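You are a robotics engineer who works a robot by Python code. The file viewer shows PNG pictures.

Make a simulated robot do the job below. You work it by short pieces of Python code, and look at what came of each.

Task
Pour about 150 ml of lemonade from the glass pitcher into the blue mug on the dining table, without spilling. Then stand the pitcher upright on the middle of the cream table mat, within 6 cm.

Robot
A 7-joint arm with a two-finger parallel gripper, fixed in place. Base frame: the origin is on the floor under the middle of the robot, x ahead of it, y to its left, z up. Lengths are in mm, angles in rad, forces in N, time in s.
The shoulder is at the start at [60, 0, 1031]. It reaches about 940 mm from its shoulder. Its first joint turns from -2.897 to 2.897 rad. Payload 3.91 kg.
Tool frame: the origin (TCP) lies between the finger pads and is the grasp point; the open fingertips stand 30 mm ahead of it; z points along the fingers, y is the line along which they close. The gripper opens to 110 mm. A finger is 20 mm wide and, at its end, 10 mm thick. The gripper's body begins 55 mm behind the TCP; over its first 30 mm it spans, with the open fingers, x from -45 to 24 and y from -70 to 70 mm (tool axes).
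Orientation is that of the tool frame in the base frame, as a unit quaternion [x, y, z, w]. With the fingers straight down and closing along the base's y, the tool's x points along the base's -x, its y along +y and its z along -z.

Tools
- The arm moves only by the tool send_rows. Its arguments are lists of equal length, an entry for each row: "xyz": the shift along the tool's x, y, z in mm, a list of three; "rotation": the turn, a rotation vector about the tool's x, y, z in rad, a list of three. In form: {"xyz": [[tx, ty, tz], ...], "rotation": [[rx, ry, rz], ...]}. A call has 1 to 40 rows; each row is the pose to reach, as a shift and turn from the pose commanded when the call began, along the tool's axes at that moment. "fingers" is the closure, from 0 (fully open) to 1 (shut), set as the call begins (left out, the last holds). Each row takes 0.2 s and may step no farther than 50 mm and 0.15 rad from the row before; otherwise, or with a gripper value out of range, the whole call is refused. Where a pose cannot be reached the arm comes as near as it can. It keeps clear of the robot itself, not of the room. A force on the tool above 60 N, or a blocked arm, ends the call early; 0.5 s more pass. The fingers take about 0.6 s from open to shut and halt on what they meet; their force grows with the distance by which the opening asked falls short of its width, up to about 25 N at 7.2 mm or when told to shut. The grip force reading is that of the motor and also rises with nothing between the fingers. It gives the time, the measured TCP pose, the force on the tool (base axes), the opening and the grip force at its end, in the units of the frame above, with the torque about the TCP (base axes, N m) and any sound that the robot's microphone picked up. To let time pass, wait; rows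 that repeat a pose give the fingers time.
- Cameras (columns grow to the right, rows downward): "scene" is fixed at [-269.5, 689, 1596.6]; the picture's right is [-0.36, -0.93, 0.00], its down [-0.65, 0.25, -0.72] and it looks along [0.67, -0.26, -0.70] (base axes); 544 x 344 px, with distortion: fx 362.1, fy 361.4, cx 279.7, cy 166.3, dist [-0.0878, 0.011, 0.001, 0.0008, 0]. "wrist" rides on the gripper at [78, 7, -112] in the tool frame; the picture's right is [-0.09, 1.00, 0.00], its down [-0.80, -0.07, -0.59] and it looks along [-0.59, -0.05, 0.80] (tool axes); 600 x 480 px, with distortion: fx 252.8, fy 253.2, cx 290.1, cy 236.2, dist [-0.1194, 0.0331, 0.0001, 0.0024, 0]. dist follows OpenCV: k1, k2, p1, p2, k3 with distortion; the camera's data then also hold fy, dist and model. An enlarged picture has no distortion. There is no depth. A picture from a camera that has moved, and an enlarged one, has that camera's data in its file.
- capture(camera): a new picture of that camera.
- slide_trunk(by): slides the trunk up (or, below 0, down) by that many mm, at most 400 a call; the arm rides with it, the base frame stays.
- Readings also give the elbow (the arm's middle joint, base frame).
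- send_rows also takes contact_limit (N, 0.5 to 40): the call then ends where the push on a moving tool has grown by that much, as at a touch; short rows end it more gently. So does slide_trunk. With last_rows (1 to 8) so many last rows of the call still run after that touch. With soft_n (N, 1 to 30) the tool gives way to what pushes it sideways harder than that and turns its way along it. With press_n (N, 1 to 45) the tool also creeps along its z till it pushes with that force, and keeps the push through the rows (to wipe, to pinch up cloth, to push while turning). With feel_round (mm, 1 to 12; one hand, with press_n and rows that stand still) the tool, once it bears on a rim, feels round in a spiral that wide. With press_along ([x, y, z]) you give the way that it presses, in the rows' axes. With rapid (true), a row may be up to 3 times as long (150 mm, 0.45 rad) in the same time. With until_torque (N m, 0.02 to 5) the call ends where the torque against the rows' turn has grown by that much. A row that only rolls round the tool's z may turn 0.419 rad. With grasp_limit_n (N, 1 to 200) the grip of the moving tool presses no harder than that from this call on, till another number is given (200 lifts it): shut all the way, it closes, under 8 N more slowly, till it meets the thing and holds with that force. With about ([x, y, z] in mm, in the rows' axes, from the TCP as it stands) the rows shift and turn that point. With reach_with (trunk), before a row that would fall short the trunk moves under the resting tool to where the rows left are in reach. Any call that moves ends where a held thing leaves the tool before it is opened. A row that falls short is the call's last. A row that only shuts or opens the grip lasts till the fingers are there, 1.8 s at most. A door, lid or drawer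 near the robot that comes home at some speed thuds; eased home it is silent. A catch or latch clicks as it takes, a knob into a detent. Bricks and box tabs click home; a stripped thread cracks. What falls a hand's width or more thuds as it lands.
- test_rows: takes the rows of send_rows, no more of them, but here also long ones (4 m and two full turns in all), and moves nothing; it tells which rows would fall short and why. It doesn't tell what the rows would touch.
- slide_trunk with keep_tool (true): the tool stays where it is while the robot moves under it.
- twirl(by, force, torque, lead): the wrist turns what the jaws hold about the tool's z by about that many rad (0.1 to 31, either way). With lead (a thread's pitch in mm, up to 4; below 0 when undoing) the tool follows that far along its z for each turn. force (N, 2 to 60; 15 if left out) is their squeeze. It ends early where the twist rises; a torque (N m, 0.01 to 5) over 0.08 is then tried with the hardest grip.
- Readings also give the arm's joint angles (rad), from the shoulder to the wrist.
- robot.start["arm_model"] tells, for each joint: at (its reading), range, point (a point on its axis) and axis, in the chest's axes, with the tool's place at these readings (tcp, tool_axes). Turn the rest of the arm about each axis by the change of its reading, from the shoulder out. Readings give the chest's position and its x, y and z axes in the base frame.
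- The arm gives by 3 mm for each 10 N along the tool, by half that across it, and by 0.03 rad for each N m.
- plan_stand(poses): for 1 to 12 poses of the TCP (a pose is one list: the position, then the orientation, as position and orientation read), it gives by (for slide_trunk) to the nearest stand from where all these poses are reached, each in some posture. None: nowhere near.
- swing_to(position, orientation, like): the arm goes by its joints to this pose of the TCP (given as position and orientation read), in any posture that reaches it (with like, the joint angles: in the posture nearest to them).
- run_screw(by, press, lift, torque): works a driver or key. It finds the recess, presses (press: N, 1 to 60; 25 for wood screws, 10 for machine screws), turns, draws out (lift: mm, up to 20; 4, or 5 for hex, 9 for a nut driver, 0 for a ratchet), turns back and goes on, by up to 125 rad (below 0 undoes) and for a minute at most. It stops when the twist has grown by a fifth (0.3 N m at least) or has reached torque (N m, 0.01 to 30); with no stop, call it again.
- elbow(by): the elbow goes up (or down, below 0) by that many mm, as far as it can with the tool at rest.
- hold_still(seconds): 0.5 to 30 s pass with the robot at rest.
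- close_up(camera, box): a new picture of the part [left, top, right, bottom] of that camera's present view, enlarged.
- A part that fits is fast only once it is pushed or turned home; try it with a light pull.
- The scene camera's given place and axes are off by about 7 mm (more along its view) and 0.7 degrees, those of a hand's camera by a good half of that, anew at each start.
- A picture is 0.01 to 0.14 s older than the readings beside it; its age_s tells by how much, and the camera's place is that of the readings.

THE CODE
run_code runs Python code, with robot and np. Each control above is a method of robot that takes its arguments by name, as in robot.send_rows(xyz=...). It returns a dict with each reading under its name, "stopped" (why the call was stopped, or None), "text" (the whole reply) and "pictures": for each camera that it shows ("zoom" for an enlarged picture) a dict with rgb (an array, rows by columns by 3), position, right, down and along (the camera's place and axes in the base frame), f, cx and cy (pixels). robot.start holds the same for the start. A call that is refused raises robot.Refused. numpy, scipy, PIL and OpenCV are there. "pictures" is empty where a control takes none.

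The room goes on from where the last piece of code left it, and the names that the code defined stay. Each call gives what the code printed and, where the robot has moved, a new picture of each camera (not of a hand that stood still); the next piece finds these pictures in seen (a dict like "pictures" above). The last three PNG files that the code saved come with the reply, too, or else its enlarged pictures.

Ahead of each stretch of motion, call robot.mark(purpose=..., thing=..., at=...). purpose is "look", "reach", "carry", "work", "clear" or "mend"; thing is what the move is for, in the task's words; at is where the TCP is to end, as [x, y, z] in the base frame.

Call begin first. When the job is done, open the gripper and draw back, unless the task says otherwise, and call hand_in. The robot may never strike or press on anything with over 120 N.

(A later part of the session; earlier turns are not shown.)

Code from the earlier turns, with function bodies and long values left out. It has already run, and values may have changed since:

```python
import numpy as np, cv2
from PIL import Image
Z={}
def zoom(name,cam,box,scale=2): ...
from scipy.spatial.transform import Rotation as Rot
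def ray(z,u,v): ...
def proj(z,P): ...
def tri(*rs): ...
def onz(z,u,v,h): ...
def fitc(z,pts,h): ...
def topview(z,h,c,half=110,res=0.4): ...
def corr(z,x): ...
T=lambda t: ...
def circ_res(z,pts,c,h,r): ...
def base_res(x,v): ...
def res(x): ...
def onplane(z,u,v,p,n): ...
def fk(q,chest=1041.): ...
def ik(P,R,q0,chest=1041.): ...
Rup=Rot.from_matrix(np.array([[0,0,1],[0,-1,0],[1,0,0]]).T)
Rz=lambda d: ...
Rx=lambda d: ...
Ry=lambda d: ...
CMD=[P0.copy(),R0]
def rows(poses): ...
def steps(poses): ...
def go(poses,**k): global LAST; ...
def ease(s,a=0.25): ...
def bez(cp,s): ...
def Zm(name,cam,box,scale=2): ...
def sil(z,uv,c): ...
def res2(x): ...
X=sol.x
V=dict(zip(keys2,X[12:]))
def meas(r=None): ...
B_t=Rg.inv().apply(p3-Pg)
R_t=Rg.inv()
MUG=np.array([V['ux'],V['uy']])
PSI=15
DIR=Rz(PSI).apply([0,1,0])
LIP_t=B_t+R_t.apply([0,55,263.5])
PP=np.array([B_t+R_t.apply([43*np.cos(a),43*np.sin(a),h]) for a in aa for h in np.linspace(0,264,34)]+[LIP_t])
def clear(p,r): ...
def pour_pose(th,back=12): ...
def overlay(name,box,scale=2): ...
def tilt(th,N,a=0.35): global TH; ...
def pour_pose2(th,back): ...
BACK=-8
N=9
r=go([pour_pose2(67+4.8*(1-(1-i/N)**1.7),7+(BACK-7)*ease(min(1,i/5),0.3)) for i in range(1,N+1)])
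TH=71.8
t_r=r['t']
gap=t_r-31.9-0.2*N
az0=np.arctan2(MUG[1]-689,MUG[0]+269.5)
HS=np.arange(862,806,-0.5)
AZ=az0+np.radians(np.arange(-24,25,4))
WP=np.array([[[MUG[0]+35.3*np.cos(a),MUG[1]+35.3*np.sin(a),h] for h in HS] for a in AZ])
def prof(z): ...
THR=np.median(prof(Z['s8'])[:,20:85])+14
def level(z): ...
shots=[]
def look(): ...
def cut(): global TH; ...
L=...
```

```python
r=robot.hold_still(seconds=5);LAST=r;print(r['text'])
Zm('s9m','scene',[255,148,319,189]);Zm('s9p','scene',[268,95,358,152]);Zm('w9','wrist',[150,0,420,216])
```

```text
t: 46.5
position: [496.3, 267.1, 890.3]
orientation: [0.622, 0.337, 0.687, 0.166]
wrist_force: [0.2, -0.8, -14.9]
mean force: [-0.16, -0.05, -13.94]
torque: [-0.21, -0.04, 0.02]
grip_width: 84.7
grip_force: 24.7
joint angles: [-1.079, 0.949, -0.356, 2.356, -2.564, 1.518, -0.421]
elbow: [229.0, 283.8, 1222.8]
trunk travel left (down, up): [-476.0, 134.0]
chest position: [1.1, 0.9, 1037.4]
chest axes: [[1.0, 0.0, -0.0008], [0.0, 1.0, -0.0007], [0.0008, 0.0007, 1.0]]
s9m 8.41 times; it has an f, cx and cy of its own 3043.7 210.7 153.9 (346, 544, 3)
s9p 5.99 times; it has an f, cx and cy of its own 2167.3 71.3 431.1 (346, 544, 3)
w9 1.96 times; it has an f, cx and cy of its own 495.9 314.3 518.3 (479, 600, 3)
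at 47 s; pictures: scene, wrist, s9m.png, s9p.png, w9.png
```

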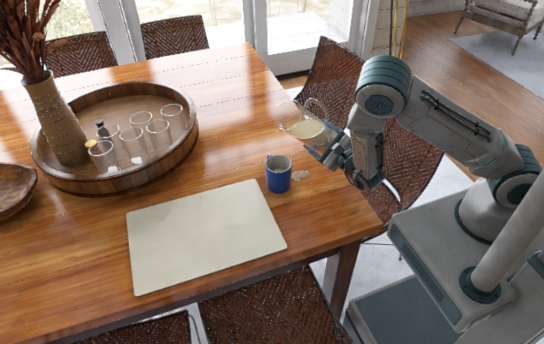

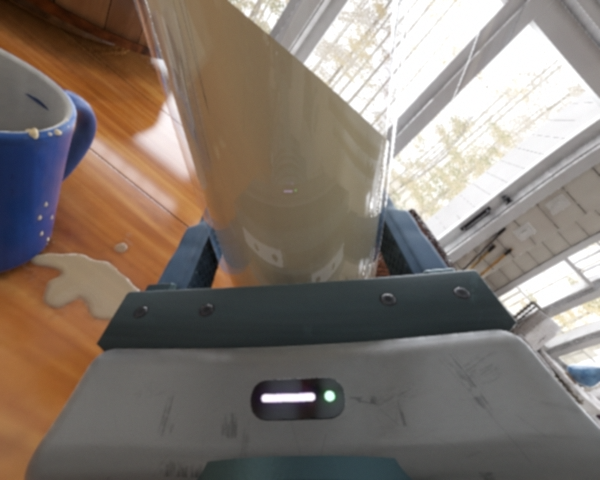

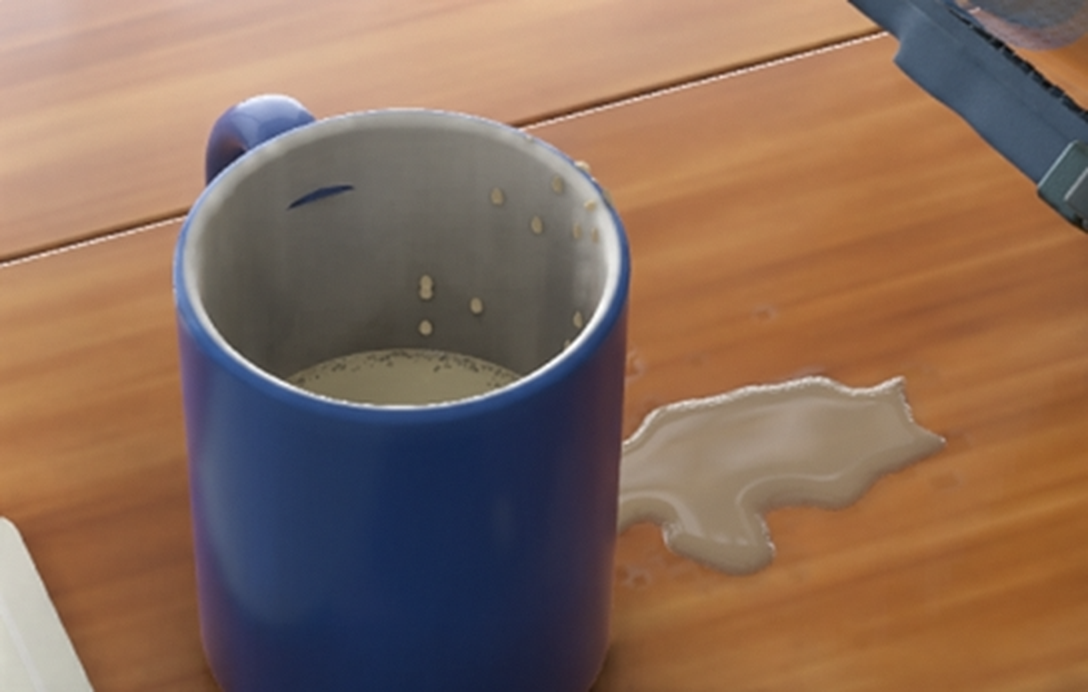

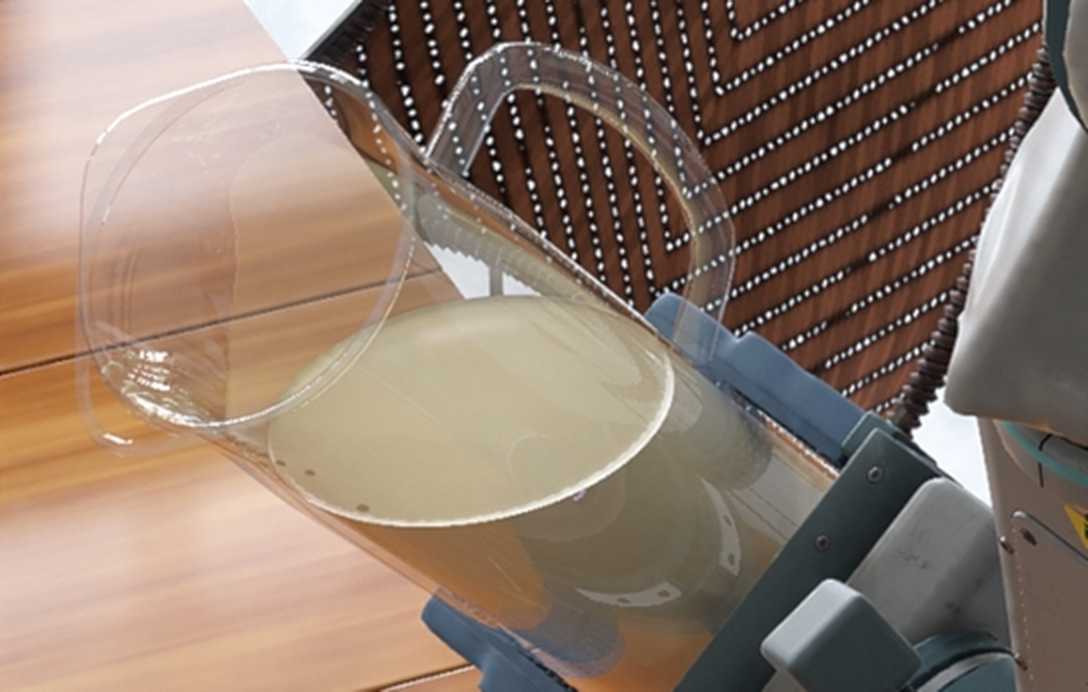

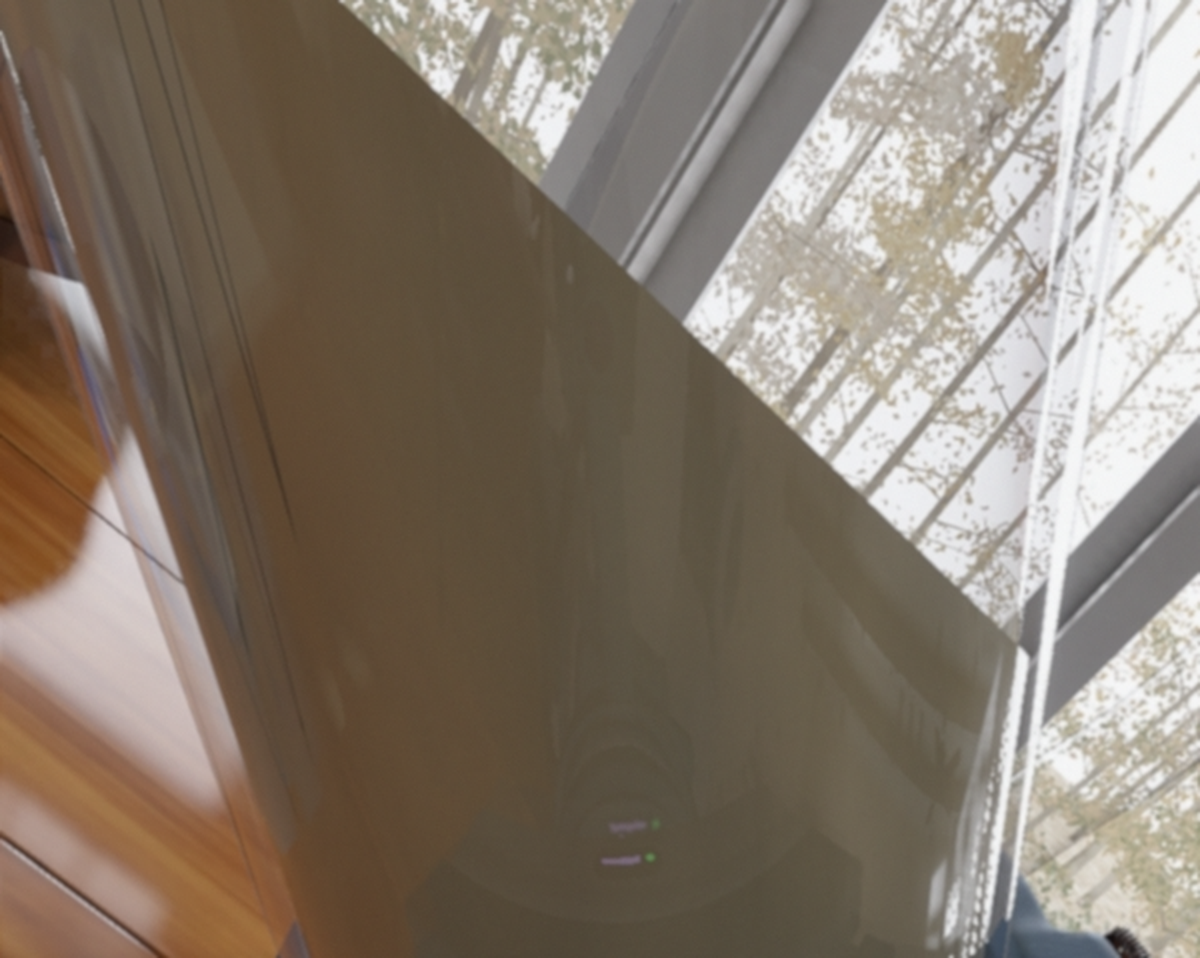

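```python
def oncyl(z,uv,B,Rm,rad,far=False):
    o,d=ray(z,*uv);o2=Rm.inv().apply(o-B);d2=Rm.inv().apply(d)
    a=d2[:2]@d2[:2];b=o2[:2]@d2[:2];c=o2[:2]@o2[:2]-rad**2
    t=(-b+(1 if far else -1)*np.sqrt(max(0,b*b-a*c)))/a;return o+t*d
def plevel(z,pts,P,R):
    B=P+R.apply(B_t);Rm=R*R_t;ax=Rm.apply([0,0,1])
    return np.array([(oncyl(z,uv,B,Rm,40)[2]-B[2])/ax[2] for uv in pts])
P,R=meas()
print('pitcher now (wrist)',plevel(corr(Z['w9'],X),[(345,6),(540,188),(685,324),(835,467),(1015,640)],P,R))
print('pitcher now (scene)',plevel(corr(Z['s9p'],X),[(360,520),(430,526),(520,513),(600,481),(650,438)],P,R))
print('pitcher before (wrist,48deg)',plevel(corr(Z['w6'],X),[(862,2),(880,50),(890,80)],np.array([502.8,237.4,882.3]),Rot.from_quat([0.605,0.37,0.676,0.201])),V['pl']-V['zt'])
I=Rot.identity();MB=np.r_[MUG,0]
cm=corr(Z['s9m'],X)
for rad in (34.5,35,35.5):
    print(rad,'mug level',[round(oncyl(cm,uv,MB,I,rad,True)[2],1) for uv in [(288,378),(340,356),(405,348),(470,356),(520,376)]],
      'bottom',[round(oncyl(corr(Z['w_mug'],X),uv,MB,I,rad,True)[2],1) for uv in [(590,275),(603,340),(590,430),(550,510),(490,575),(420,615)]])
print('mark radius',np.hypot(V['mx']-MUG[0],V['my']-MUG[1]))
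print('outer',fitc(cm,[(174,270),(205,187),(315,121),(405,108),(520,127),(600,185),(630,260)],872),'inner',fitc(cm,[(198,262),(608,250),(405,404),(300,387),(510,385)],871))
pd=np.array([onz(cm,u,v,778)[:2] for u,v in [(622,445),(660,410),(745,388),(815,377),(860,390),(902,377),(915,420),(945,442),(885,475),(845,507),(770,510),(773,555),(740,573),(675,552),(655,520),(620,530)]],np.float32)
print('puddle area',cv2.contourArea(pd),pd.min(0),pd.max(0))
```

```text
pitcher now (wrist) [156.41 156.51 156.61 156.66 156.89]
pitcher now (scene) [161.04 158.99 157.52 156.11 155.9 ]
pitcher before (wrist,48deg) [184.65 184.87 186.48] 184.5183016984215
34.5 mug level [np.float64(817.2), np.float64(817.6), np.float64(817.5), np.float64(817.5), np.float64(817.2)] bottom [np.float64(784.5), np.float64(784.7), np.float64(785.3), np.float64(785.4), np.float64(785.0), np.float64(782.9)]
35 mug level [np.float64(816.6), np.float64(817.1), np.float64(817.1), np.float64(817.0), np.float64(816.6)] bottom [np.float64(783.2), np.float64(783.6), np.float64(784.4), np.float64(784.5), np.float64(783.9), np.float64(781.4)]
35.5 mug level [np.float64(816.0), np.float64(816.6), np.float64(816.6), np.float64(816.5), np.float64(816.0)] bottom [np.float64(781.8), np.float64(782.6), np.float64(783.4), np.float64(783.5), np.float64(782.8), np.float64(780.0)]
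mark radius 34.83392686177665
outer (array([454.76, 418.83,  39.6 ]), np.float64(0.22888688388284661)) inner (array([455.28, 418.5 ,  35.75]), np.float64(0.14528174965808238))
puddle area 1959.5533302389085 [446.23 305.69] [491.57 372.16]
at 47 s; pictures: none, as the robot has not moved
```

```python
from scipy.optimize import brentq
def sim(ts,ths,h0,Cw,hm,rl=40.5):
    h=h0;dt=0.01;Q=[]
    for t in np.arange(ts[0],ts[-1],dt):
        th=np.radians(np.interp(t,ts,ths)+0.15)
        head=max(0,(h+rl*np.tan(th)-263.5)*np.cos(th)-hm);q=Cw*head**2;h-=q*dt/5.0;Q.append(q)
    return (h0-h)*5.0,np.array(Q)
ts=[27.4+0.2*i for i in range(21)]+[35.1+0.2*i for i in range(10)]+[37.25]+[37.25+0.2*i for i in range(1,17)]
ths=[57+10*ease(i/20,0.25) for i in range(21)]+[67+4.8*(1-(1-i/9)**1.7) for i in range(10)]+[71.8]+[71.8-29.8*ease((i+1)/17,0.2) for i in range(1,17)]
fits=[]
for hm in (-1,0,0.7,1.3):
    try:
        Cw=brentq(lambda c:sim(ts,ths,184.7,c,hm)[0]-139,0.02,10);Q=sim(ts,ths,184.7,Cw,hm)[1];fits.append((Cw,hm));print(hm,Cw,Q[[420,770,955]])
    except Exception as e:print(hm,e)
up=[42.3,43.2,44.8,47,49.6,52.3,55,57.6,60.1,62.4,64.5,66.4,68.1,69.6,70.9,71.9,72.5]
dn=[71.6,69.2,66.3,63.3,60.3,57.3,54.3,51.4,48.6,46.1,44.1,42.7,42]
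for mid in ([72.7],[72.7,72.7],[72.7,72.8,72.8]):
    a=[42]+up+mid+dn
    print(mid,[(round(sim(0.2*np.arange(len(a)),a,156.6,*f)[0],1),round(sim(0.2*np.arange(len(a)),a,156.6,*f)[1].max())) for f in fits])
PP=PP[:-1]
for th in (60,66,68,70,72.8):print(th,clear(*pour_pose2(th,-11)))
```

```text
-1 0.6869071153224448 [19.03  4.83 38.47]
0 0.9656829278415351 [18.46  3.99 40.34]
0.7 1.2579654077192577 [17.85  3.4  41.4 ]
1.3 1.6124209752074903 [17.16  2.9  41.98]
[72.7] [(np.float64(24.2), 34), (np.float64(23.6), 36), (np.float64(23.0), 37), (np.float64(22.4), 38)]
[72.7, 72.7] [(np.float64(29.9), 34), (np.float64(29.4), 36), (np.float64(28.9), 37), (np.float64(28.3), 38)]
[72.7, 72.8, 72.8] [(np.float64(35.8), 34), (np.float64(35.4), 36), (np.float64(34.9), 37), (np.float64(34.3), 38)]
60 [ 26.  21.  96.  11. 136.]
66 [ 14.  26. 104.  12. 137.]
68 [ 10.  28. 107.  13. 137.]
70 [  9.  32. 109.  16. 137.]
72.8 [ 11.  44. 112.  26. 138.]
at 47 s; pictures: none, as the robot has not moved
```

```python
robot.mark(purpose='work',thing='pour lemonade from the glass pitcher into the blue mug, up to 150 ml',at=pour_pose2(42,-11)[0].tolist())
a=up[:-3]+[70.8,71.75,72.3,72.5]+[71.4,69.1]+dn[2:]
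path=[pour_pose2(th,-8-3*min(1,(i+1)/8)) for i,th in enumerate(a)]
r=go(path);BACK=-11
r=robot.hold_still(seconds=3);LAST=r;print(r['text'])
Zm('s10m','scene',[255,148,319,189]);Zm('w10','wrist',[150,0,420,216])
```

```text
t: 53.0
position: [494.3, 269.0, 889.5]
orientation: [0.623, 0.339, 0.686, 0.165]
wrist_force: [-0.5, 0.3, -13.8]
torque: [-0.19, -0.03, 0.02]
grip_width: 84.7
grip_force: 25.2
joint angles: [-1.082, 0.946, -0.353, 2.354, -2.559, 1.513, -0.428]
elbow: [226.5, 284.5, 1221.5]
joints allow a turn about the tool's z of: [4.014, -3.84]
trunk travel left (down, up): [-476.0, 134.0]
chest position: [1.0, 0.8, 1037.4]
chest axes: [[1.0, 0.0, -0.0008], [0.0, 1.0, -0.0006], [0.0008, 0.0006, 1.0]]
t: 56.0
position: [494.4, 269.1, 889.5]
orientation: [0.622, 0.339, 0.686, 0.166]
wrist_force: [0.4, 0.1, -13.2]
mean force: [0.01, 0.01, -13.71]
torque: [-0.18, -0.03, 0.02]
grip_width: 84.7
grip_force: 24.8
joint angles: [-1.082, 0.946, -0.353, 2.354, -2.56, 1.515, -0.429]
elbow: [223.5, 284.5, 1223.9]
trunk travel left (down, up): [-476.0, 134.0]
chest position: [1.0, 0.9, 1037.4]
chest axes: [[1.0, 0.0, -0.0008], [0.0, 1.0, -0.0007], [0.0008, 0.0007, 1.0]]
s10m 8.41 times; it has an f, cx and cy of its own 3043.7 210.7 153.9 (346, 544, 3)
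w10 1.96 times; it has an f, cx and cy of its own 495.9 314.3 518.3 (479, 600, 3)
at 56 s; pictures: scene, wrist, s10m.png, w10.png
```

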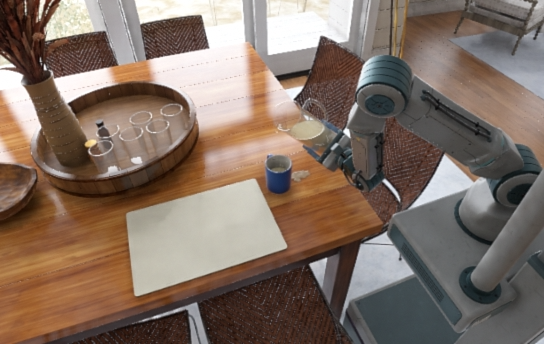

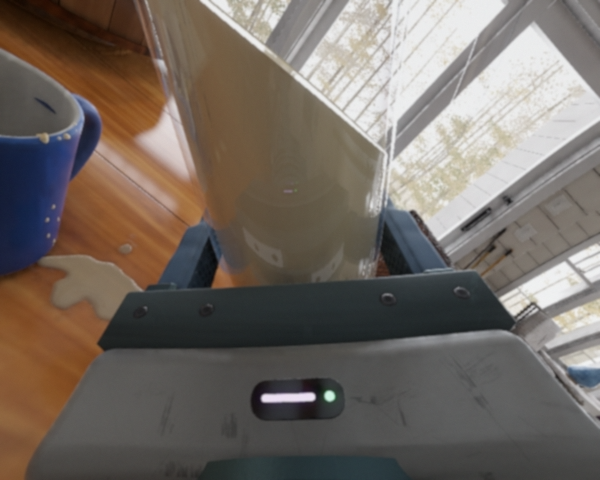

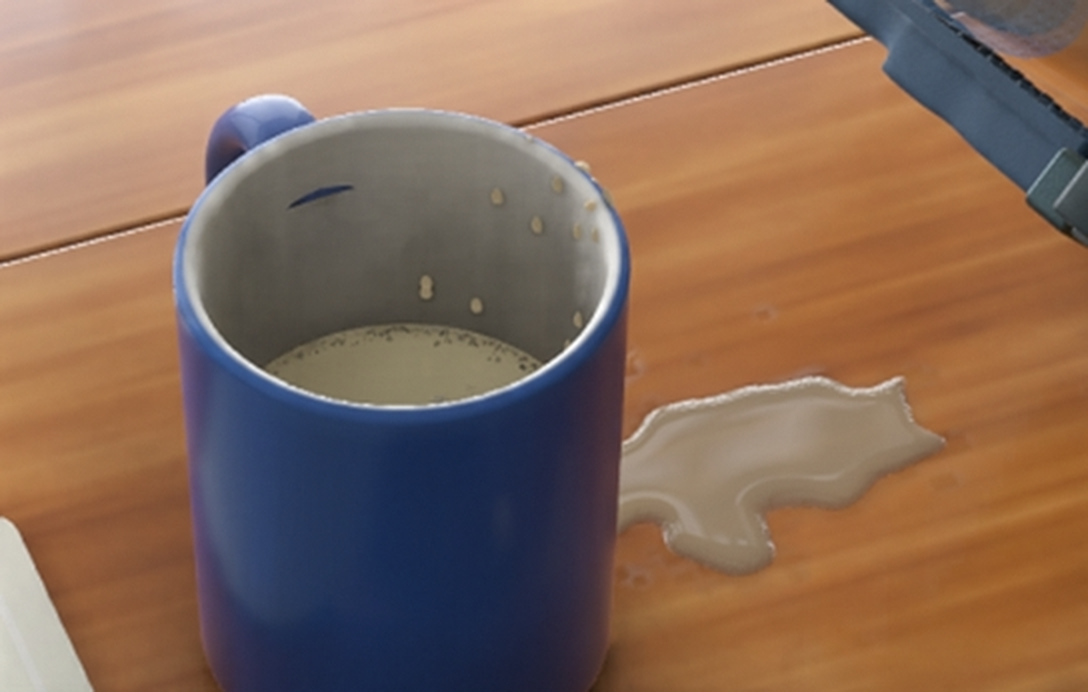

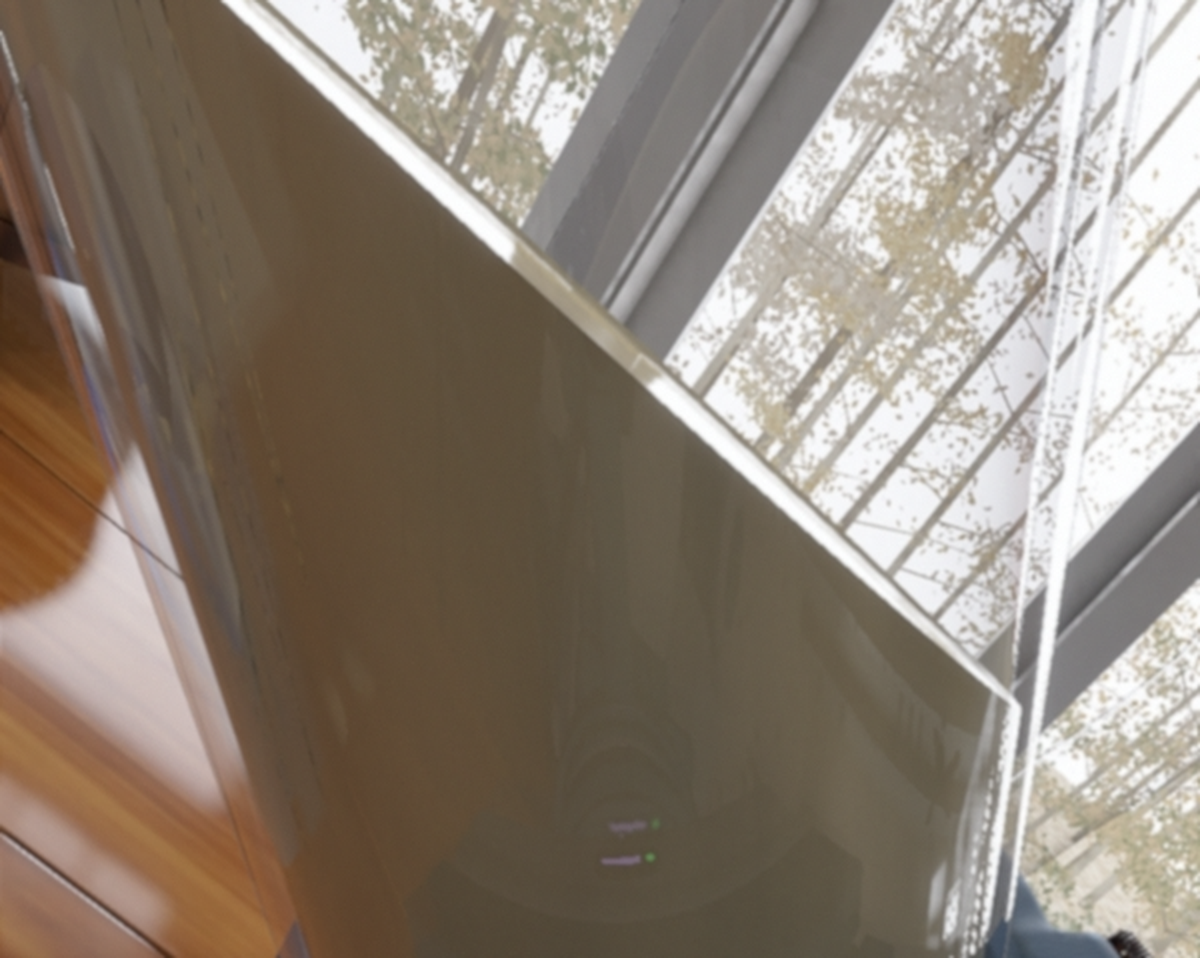

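```python
P,R=meas()
h=plevel(corr(Z['w10'],X),[(225,4),(510,262),(648,388),(1000,699)],P,R);print('pitcher',h,(184.7-h.mean())*5.027)
cm=corr(Z['s10m'],X);lv=np.mean([oncyl(cm,uv,MB,I,35.1,True)[2] for uv in [(270,364),(330,333),(405,323),(480,334),(538,361)]]);print('mug',lv,(lv-784)*np.pi*35.1**2/1000)
MAT=np.array([V['cx'],V['cy']]);YAW=12
Rp=Rz(YAW)*Rup;Pp=np.r_[MAT,867]
cp=[CMD[0],(488,285,1020),(400,380,1040),(MAT[0],MAT[1]-5,1010),Pp]
N=36;path=[]
for i in range(1,N+1):
    s=i/N
    path.append((bez(cp,ease(s,0.28)),Rz(PSI+(YAW-PSI)*ease(s,0.4))*Rx(-42*(1-ease(s/0.55,0.4)))*Rup))
cl=np.array([clear(p,r) for p,r in path]);print(cl.min(0),[a.max() for a in steps(path)])
t=robot.test_rows(**rows(path+[(Pp-[0,0,14],Rp)]))['text'];print(t)
if 'every row' in t and cl[:,0].min()>35 and cl[:,2].min()>35 and abs((lv-784)*3.87-150)<12:
    robot.mark(purpose='carry',thing='glass pitcher to the middle of the cream table mat',at=[float(MAT[0]),float(MAT[1]),855.5])
    r=go(path)
    overlay('s11',[110,140,330,310])
```

```text
pitcher [152.49 152.63 152.57 152.31] 161.87193599813645
mug 823.1306143197484 151.45400831263322
[ 40.  15.  60.  34. 131.] [np.float64(25.349815558868936), np.float64(0.06174091454946715)]
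every row is in reach
t: 64.1
position: [369.4, 678.8, 865.1]
orientation: [0.705, 0.072, 0.701, -0.076]
wrist_force: [0.3, 0.1, -14.9]
torque: [0.03, 0.04, -0.02]
grip_width: 84.7
grip_force: 24.9
joint angles: [-1.389, 1.312, 0.023, 1.077, -1.871, 1.325, -0.716]
elbow: [128.8, 369.8, 1090.6]
joints allow a turn about the tool's z of: [3.84, -2.269]
trunk travel left (down, up): [-476.0, 134.0]
chest position: [1.7, 2.2, 1035.9]
chest axes: [[1.0, 0.0, -0.0006], [0.0, 1.0, -0.0015], [0.0006, 0.0015, 1.0]]
s11 1.97 times; it has an f, cx and cy of its own 711.8 394.5 52.9 (346, 544, 3)
tilt 0.1980307328760087 lip [ 359.22  731.43 1054.51]
at 64 s; pictures: scene, wrist, s11.png
```

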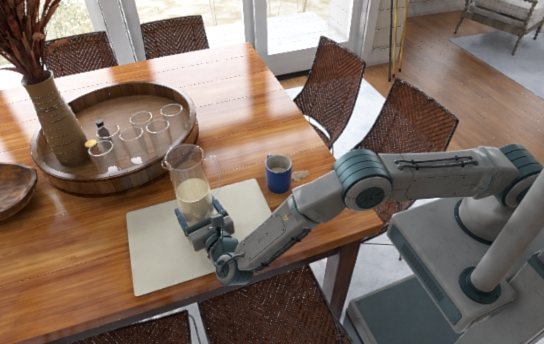

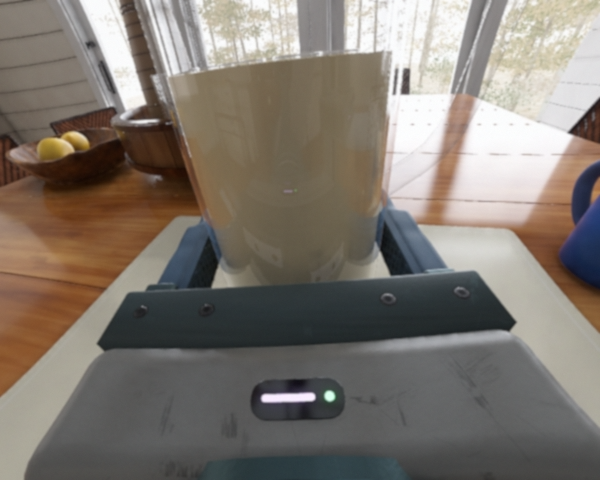

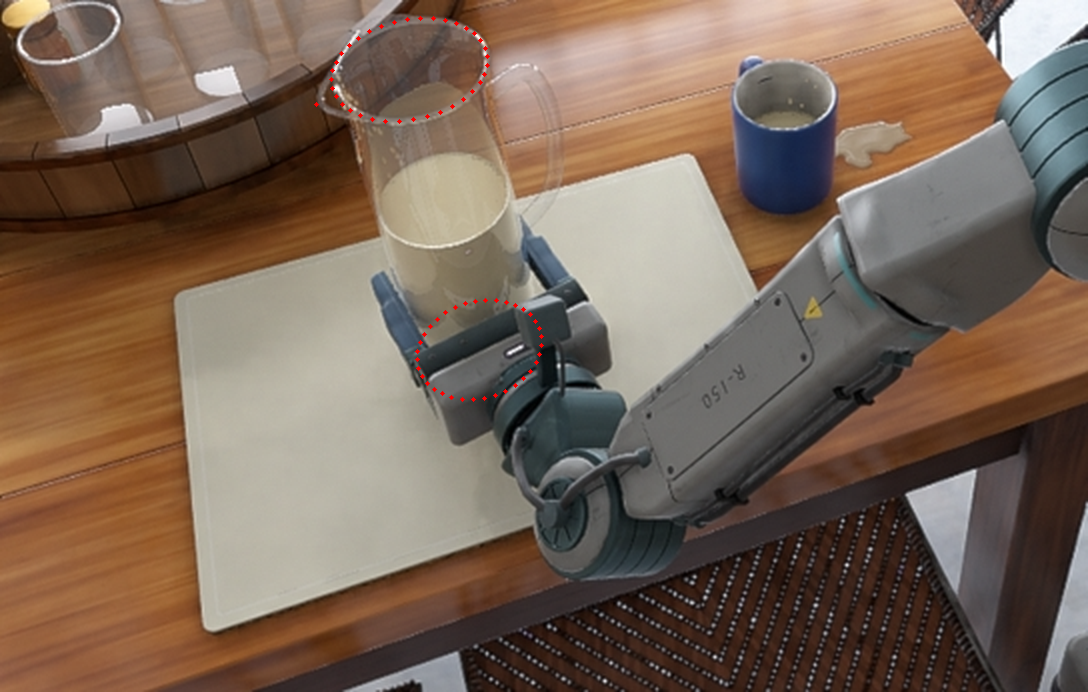

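```python
path=[(Pp-[0,0,d],Rp) for d in (2,4.5,6.5,8,9.2,10.2,11,11.8,12.6,13.4,14.2)]
r=go(path,contact_limit=11)
r=robot.hold_still(seconds=0.5);LAST=r;print(r['text'])
```

```text
t: 66.6
position: [369.9, 679.8, 857.8]
orientation: [0.704, 0.074, 0.702, -0.075]
wrist_force: [0.3, 2.1, -7.2]
torque: [-0.02, 0.0, -0.03]
grip_width: 84.7
grip_force: 24.8
joint angles: [-1.391, 1.33, 0.019, 1.061, -1.869, 1.321, -0.714]
elbow: [127.5, 367.4, 1086.5]
joints allow a turn about the tool's z of: [3.84, -2.269]
trunk travel left (down, up): [-476.0, 134.0]
chest position: [1.6, 1.9, 1035.9]
chest axes: [[1.0, 0.0001, -0.0004], [-0.0001, 1.0, -0.0012], [0.0004, 0.0012, 1.0]]
stopped in row 10: the force on the tool changed by as much as was asked; the commanded pose now lies on the row's line, as far along as the tool got
t: 67.1
position: [369.9, 679.8, 857.8]
orientation: [0.704, 0.074, 0.702, -0.075]
wrist_force: [0.5, 0.4, -9.7]
mean force: [0.32, 1.19, -8.93]
torque: [0.0, 0.02, 0.02]
grip_width: 84.7
grip_force: 24.9
joint angles: [-1.391, 1.33, 0.019, 1.061, -1.869, 1.323, -0.712]
elbow: [127.5, 367.4, 1086.5]
trunk travel left (down, up): [-476.0, 134.0]
chest position: [1.6, 2.0, 1035.9]
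chest axes: [[1.0, 0.0, -0.0004], [0.0, 1.0, -0.0012], [0.0004, 0.0012, 1.0]]
at 67 s; pictures: scene, wrist
```

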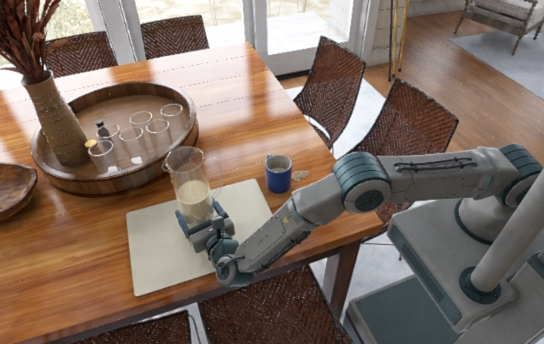

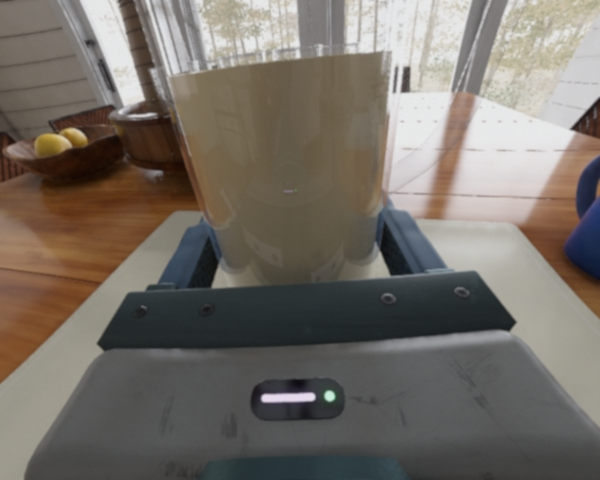

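```python
r=go([(CMD[0]-[0,0,1.2],CMD[1])])
back=Rp.apply([0,0,-1]);Pend=CMD[0]+135*back+[0,0,45]
robot.mark(purpose='clear',thing='glass pitcher',at=Pend.tolist())
r=go([tuple(CMD)],fingers=0)
if r['grip_width']>105:
    cp=[CMD[0],CMD[0]+70*back,CMD[0]+115*back,Pend];N=11
    path=[(bez(cp,ease(i/N,0.35)),CMD[1]) for i in range(1,N+1)]
    t=robot.test_rows(**rows(path))['text'];print(t)
    if 'every row' in t:r=go(path)
Zm('s12','scene',[110,135,330,305]);Zm('w12','wrist',[60,20,540,404]);Zm('s12m','scene',[255,148,319,189])
```

```text
t: 67.5
position: [369.9, 679.8, 857.8]
orientation: [0.704, 0.074, 0.702, -0.075]
wrist_force: [0.5, 1.7, -6.3]
torque: [-0.1, 0.07, 0.0]
grip_width: 84.7
grip_force: 25.0
joint angles: [-1.391, 1.332, 0.019, 1.059, -1.869, 1.323, -0.714]
elbow: [125.7, 372.6, 1083.7]
joints allow a turn about the tool's z of: [3.84, -2.269]
trunk travel left (down, up): [-476.0, 134.0]
chest position: [1.5, 1.8, 1036.0]
chest axes: [[1.0, 0.0, -0.0003], [0.0, 1.0, -0.001], [0.0003, 0.001, 1.0]]
t: 69.8
position: [369.2, 678.2, 857.0]
orientation: [0.704, 0.074, 0.702, -0.075]
wrist_force: [-0.6, 0.7, -0.7]
mean force: [0.16, 0.0, -1.39]
torque: [-0.02, -0.02, 0.01]
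grip_width: 109.7
grip_force: 0.0
joint angles: [-1.393, 1.333, 0.019, 1.058, -1.869, 1.321, -0.714]
elbow: [124.7, 372.3, 1082.5]
joints allow a turn about the tool's z of: [3.84, -2.269]
trunk travel left (down, up): [-476.0, 134.0]
chest position: [-0.2, 1.4, 1036.0]
chest axes: [[1.0, 0.0, 0.0], [0.0, 1.0, -0.0003], [0.0, 0.0003, 1.0]]
every row is in reach
t: 72.1
position: [235.3, 651.3, 900.2]
orientation: [0.705, 0.074, 0.702, -0.075]
wrist_force: [1.3, -0.2, -0.8]
torque: [0.03, 0.01, 0.02]
grip_width: 109.7
grip_force: 0.0
joint angles: [-1.553, 1.159, 0.091, 1.323, -1.772, 1.515, -0.661]
elbow: [60.9, 363.1, 1147.1]
joints allow a turn about the tool's z of: [3.665, -2.269]
trunk travel left (down, up): [-476.0, 134.0]
chest position: [-0.3, 1.4, 1035.9]
chest axes: [[1.0, 0.0, 0.0001], [0.0, 1.0, -0.0003], [-0.0001, 0.0003, 1.0]]
s12 1.97 times; it has an f, cx and cy of its own 712.5 394.5 63.0 (346, 544, 3)
w12 1.11 times; it has an f, cx and cy of its own 280.5 290.6 269.5 (479, 600, 3)
s12m 8.41 times; it has an f, cx and cy of its own 3043.7 210.7 153.9 (346, 544, 3)
at 72 s; pictures: scene, wrist, s12.png, w12.png, s12m.png
```

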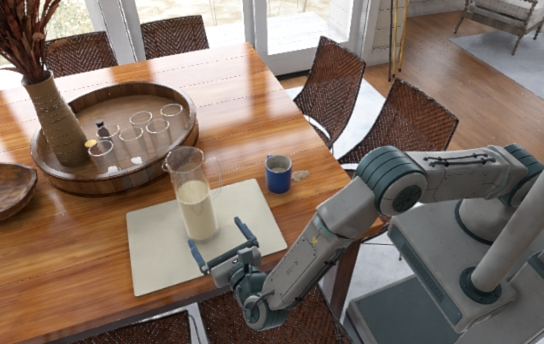

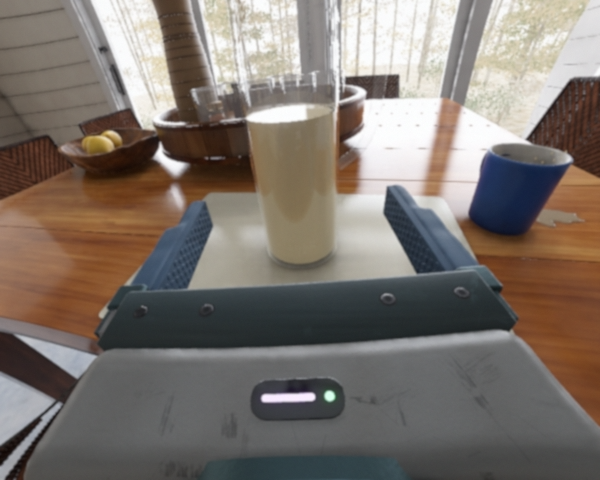

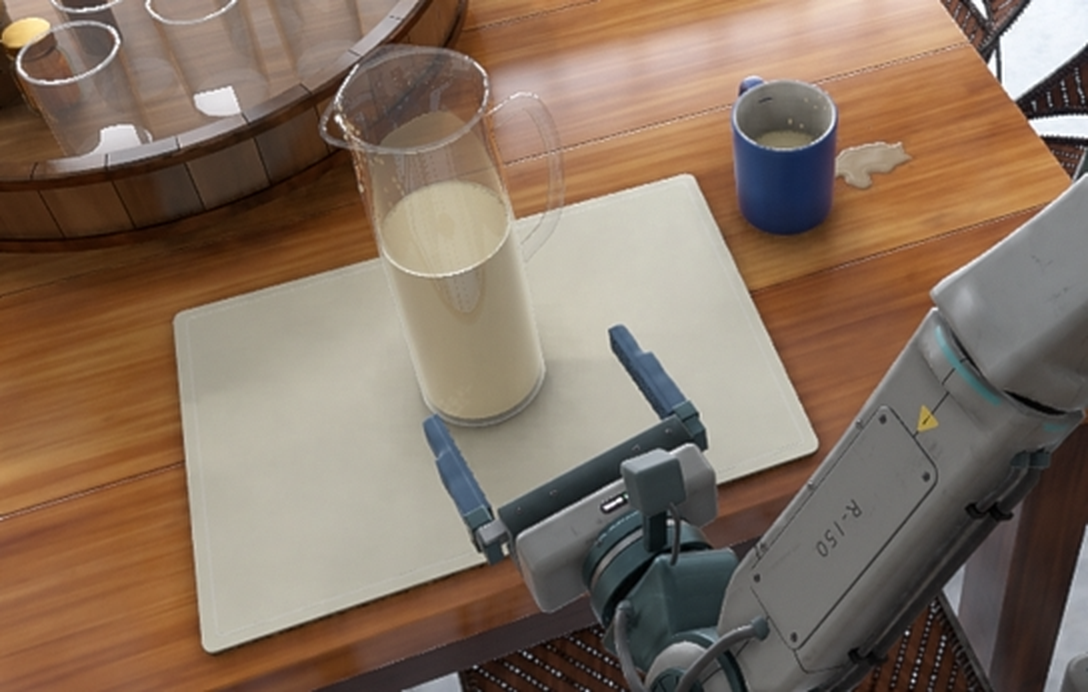

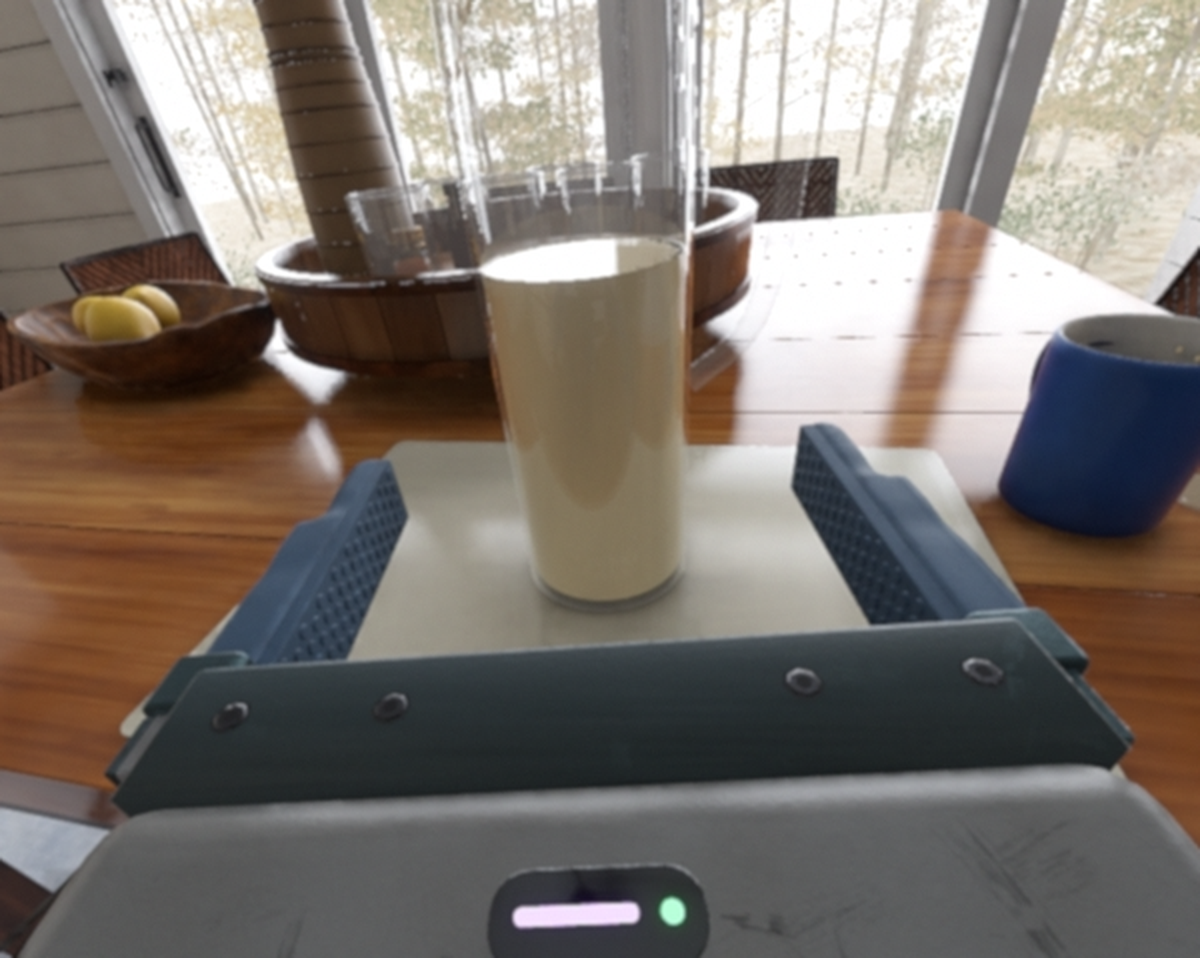

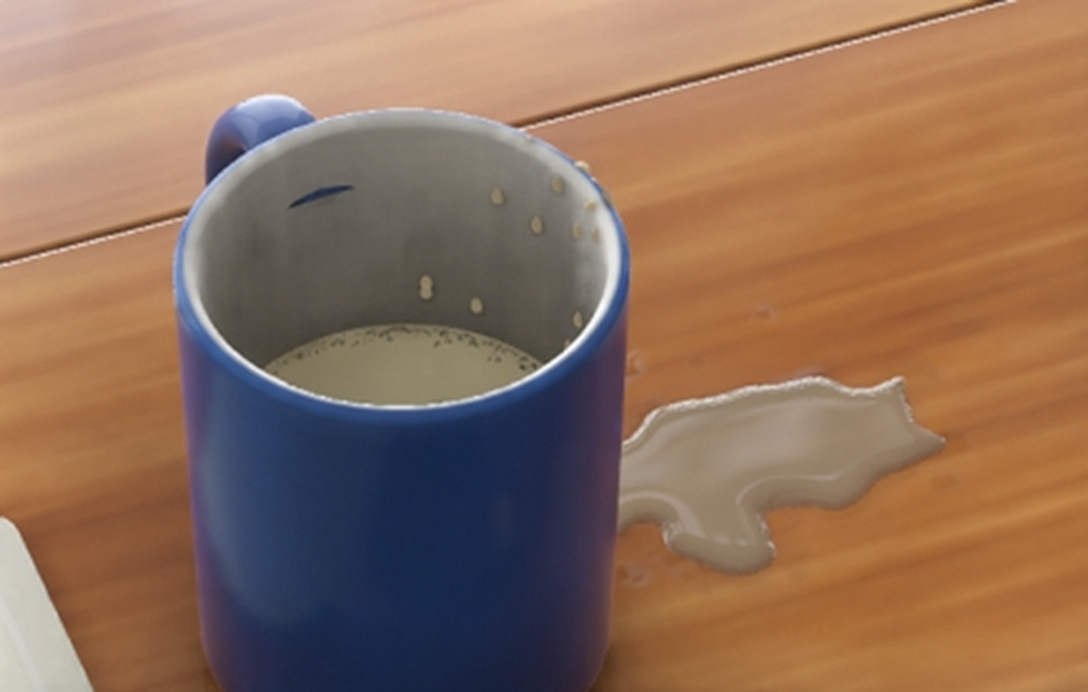

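```python
c=corr(Z['s12'],X)
m=np.mean([onz(c,*uv,782.5)[:2] for uv in [(171,313),(693,172),(821,450),(203,655)]],0)
b=fitc(c,[(424,397),(445,420),(480,428),(515,417),(540,395),(546,370)],784)[0]
print(m,b,np.linalg.norm(m-b[:2]))
```

```text
[369.54 677.82] [369.37 676.01  42.68] 1.8169214960347102
at 72 s; pictures: none, as the robot has not moved
```

Request:
hand_in()

```text
Handed in.
```

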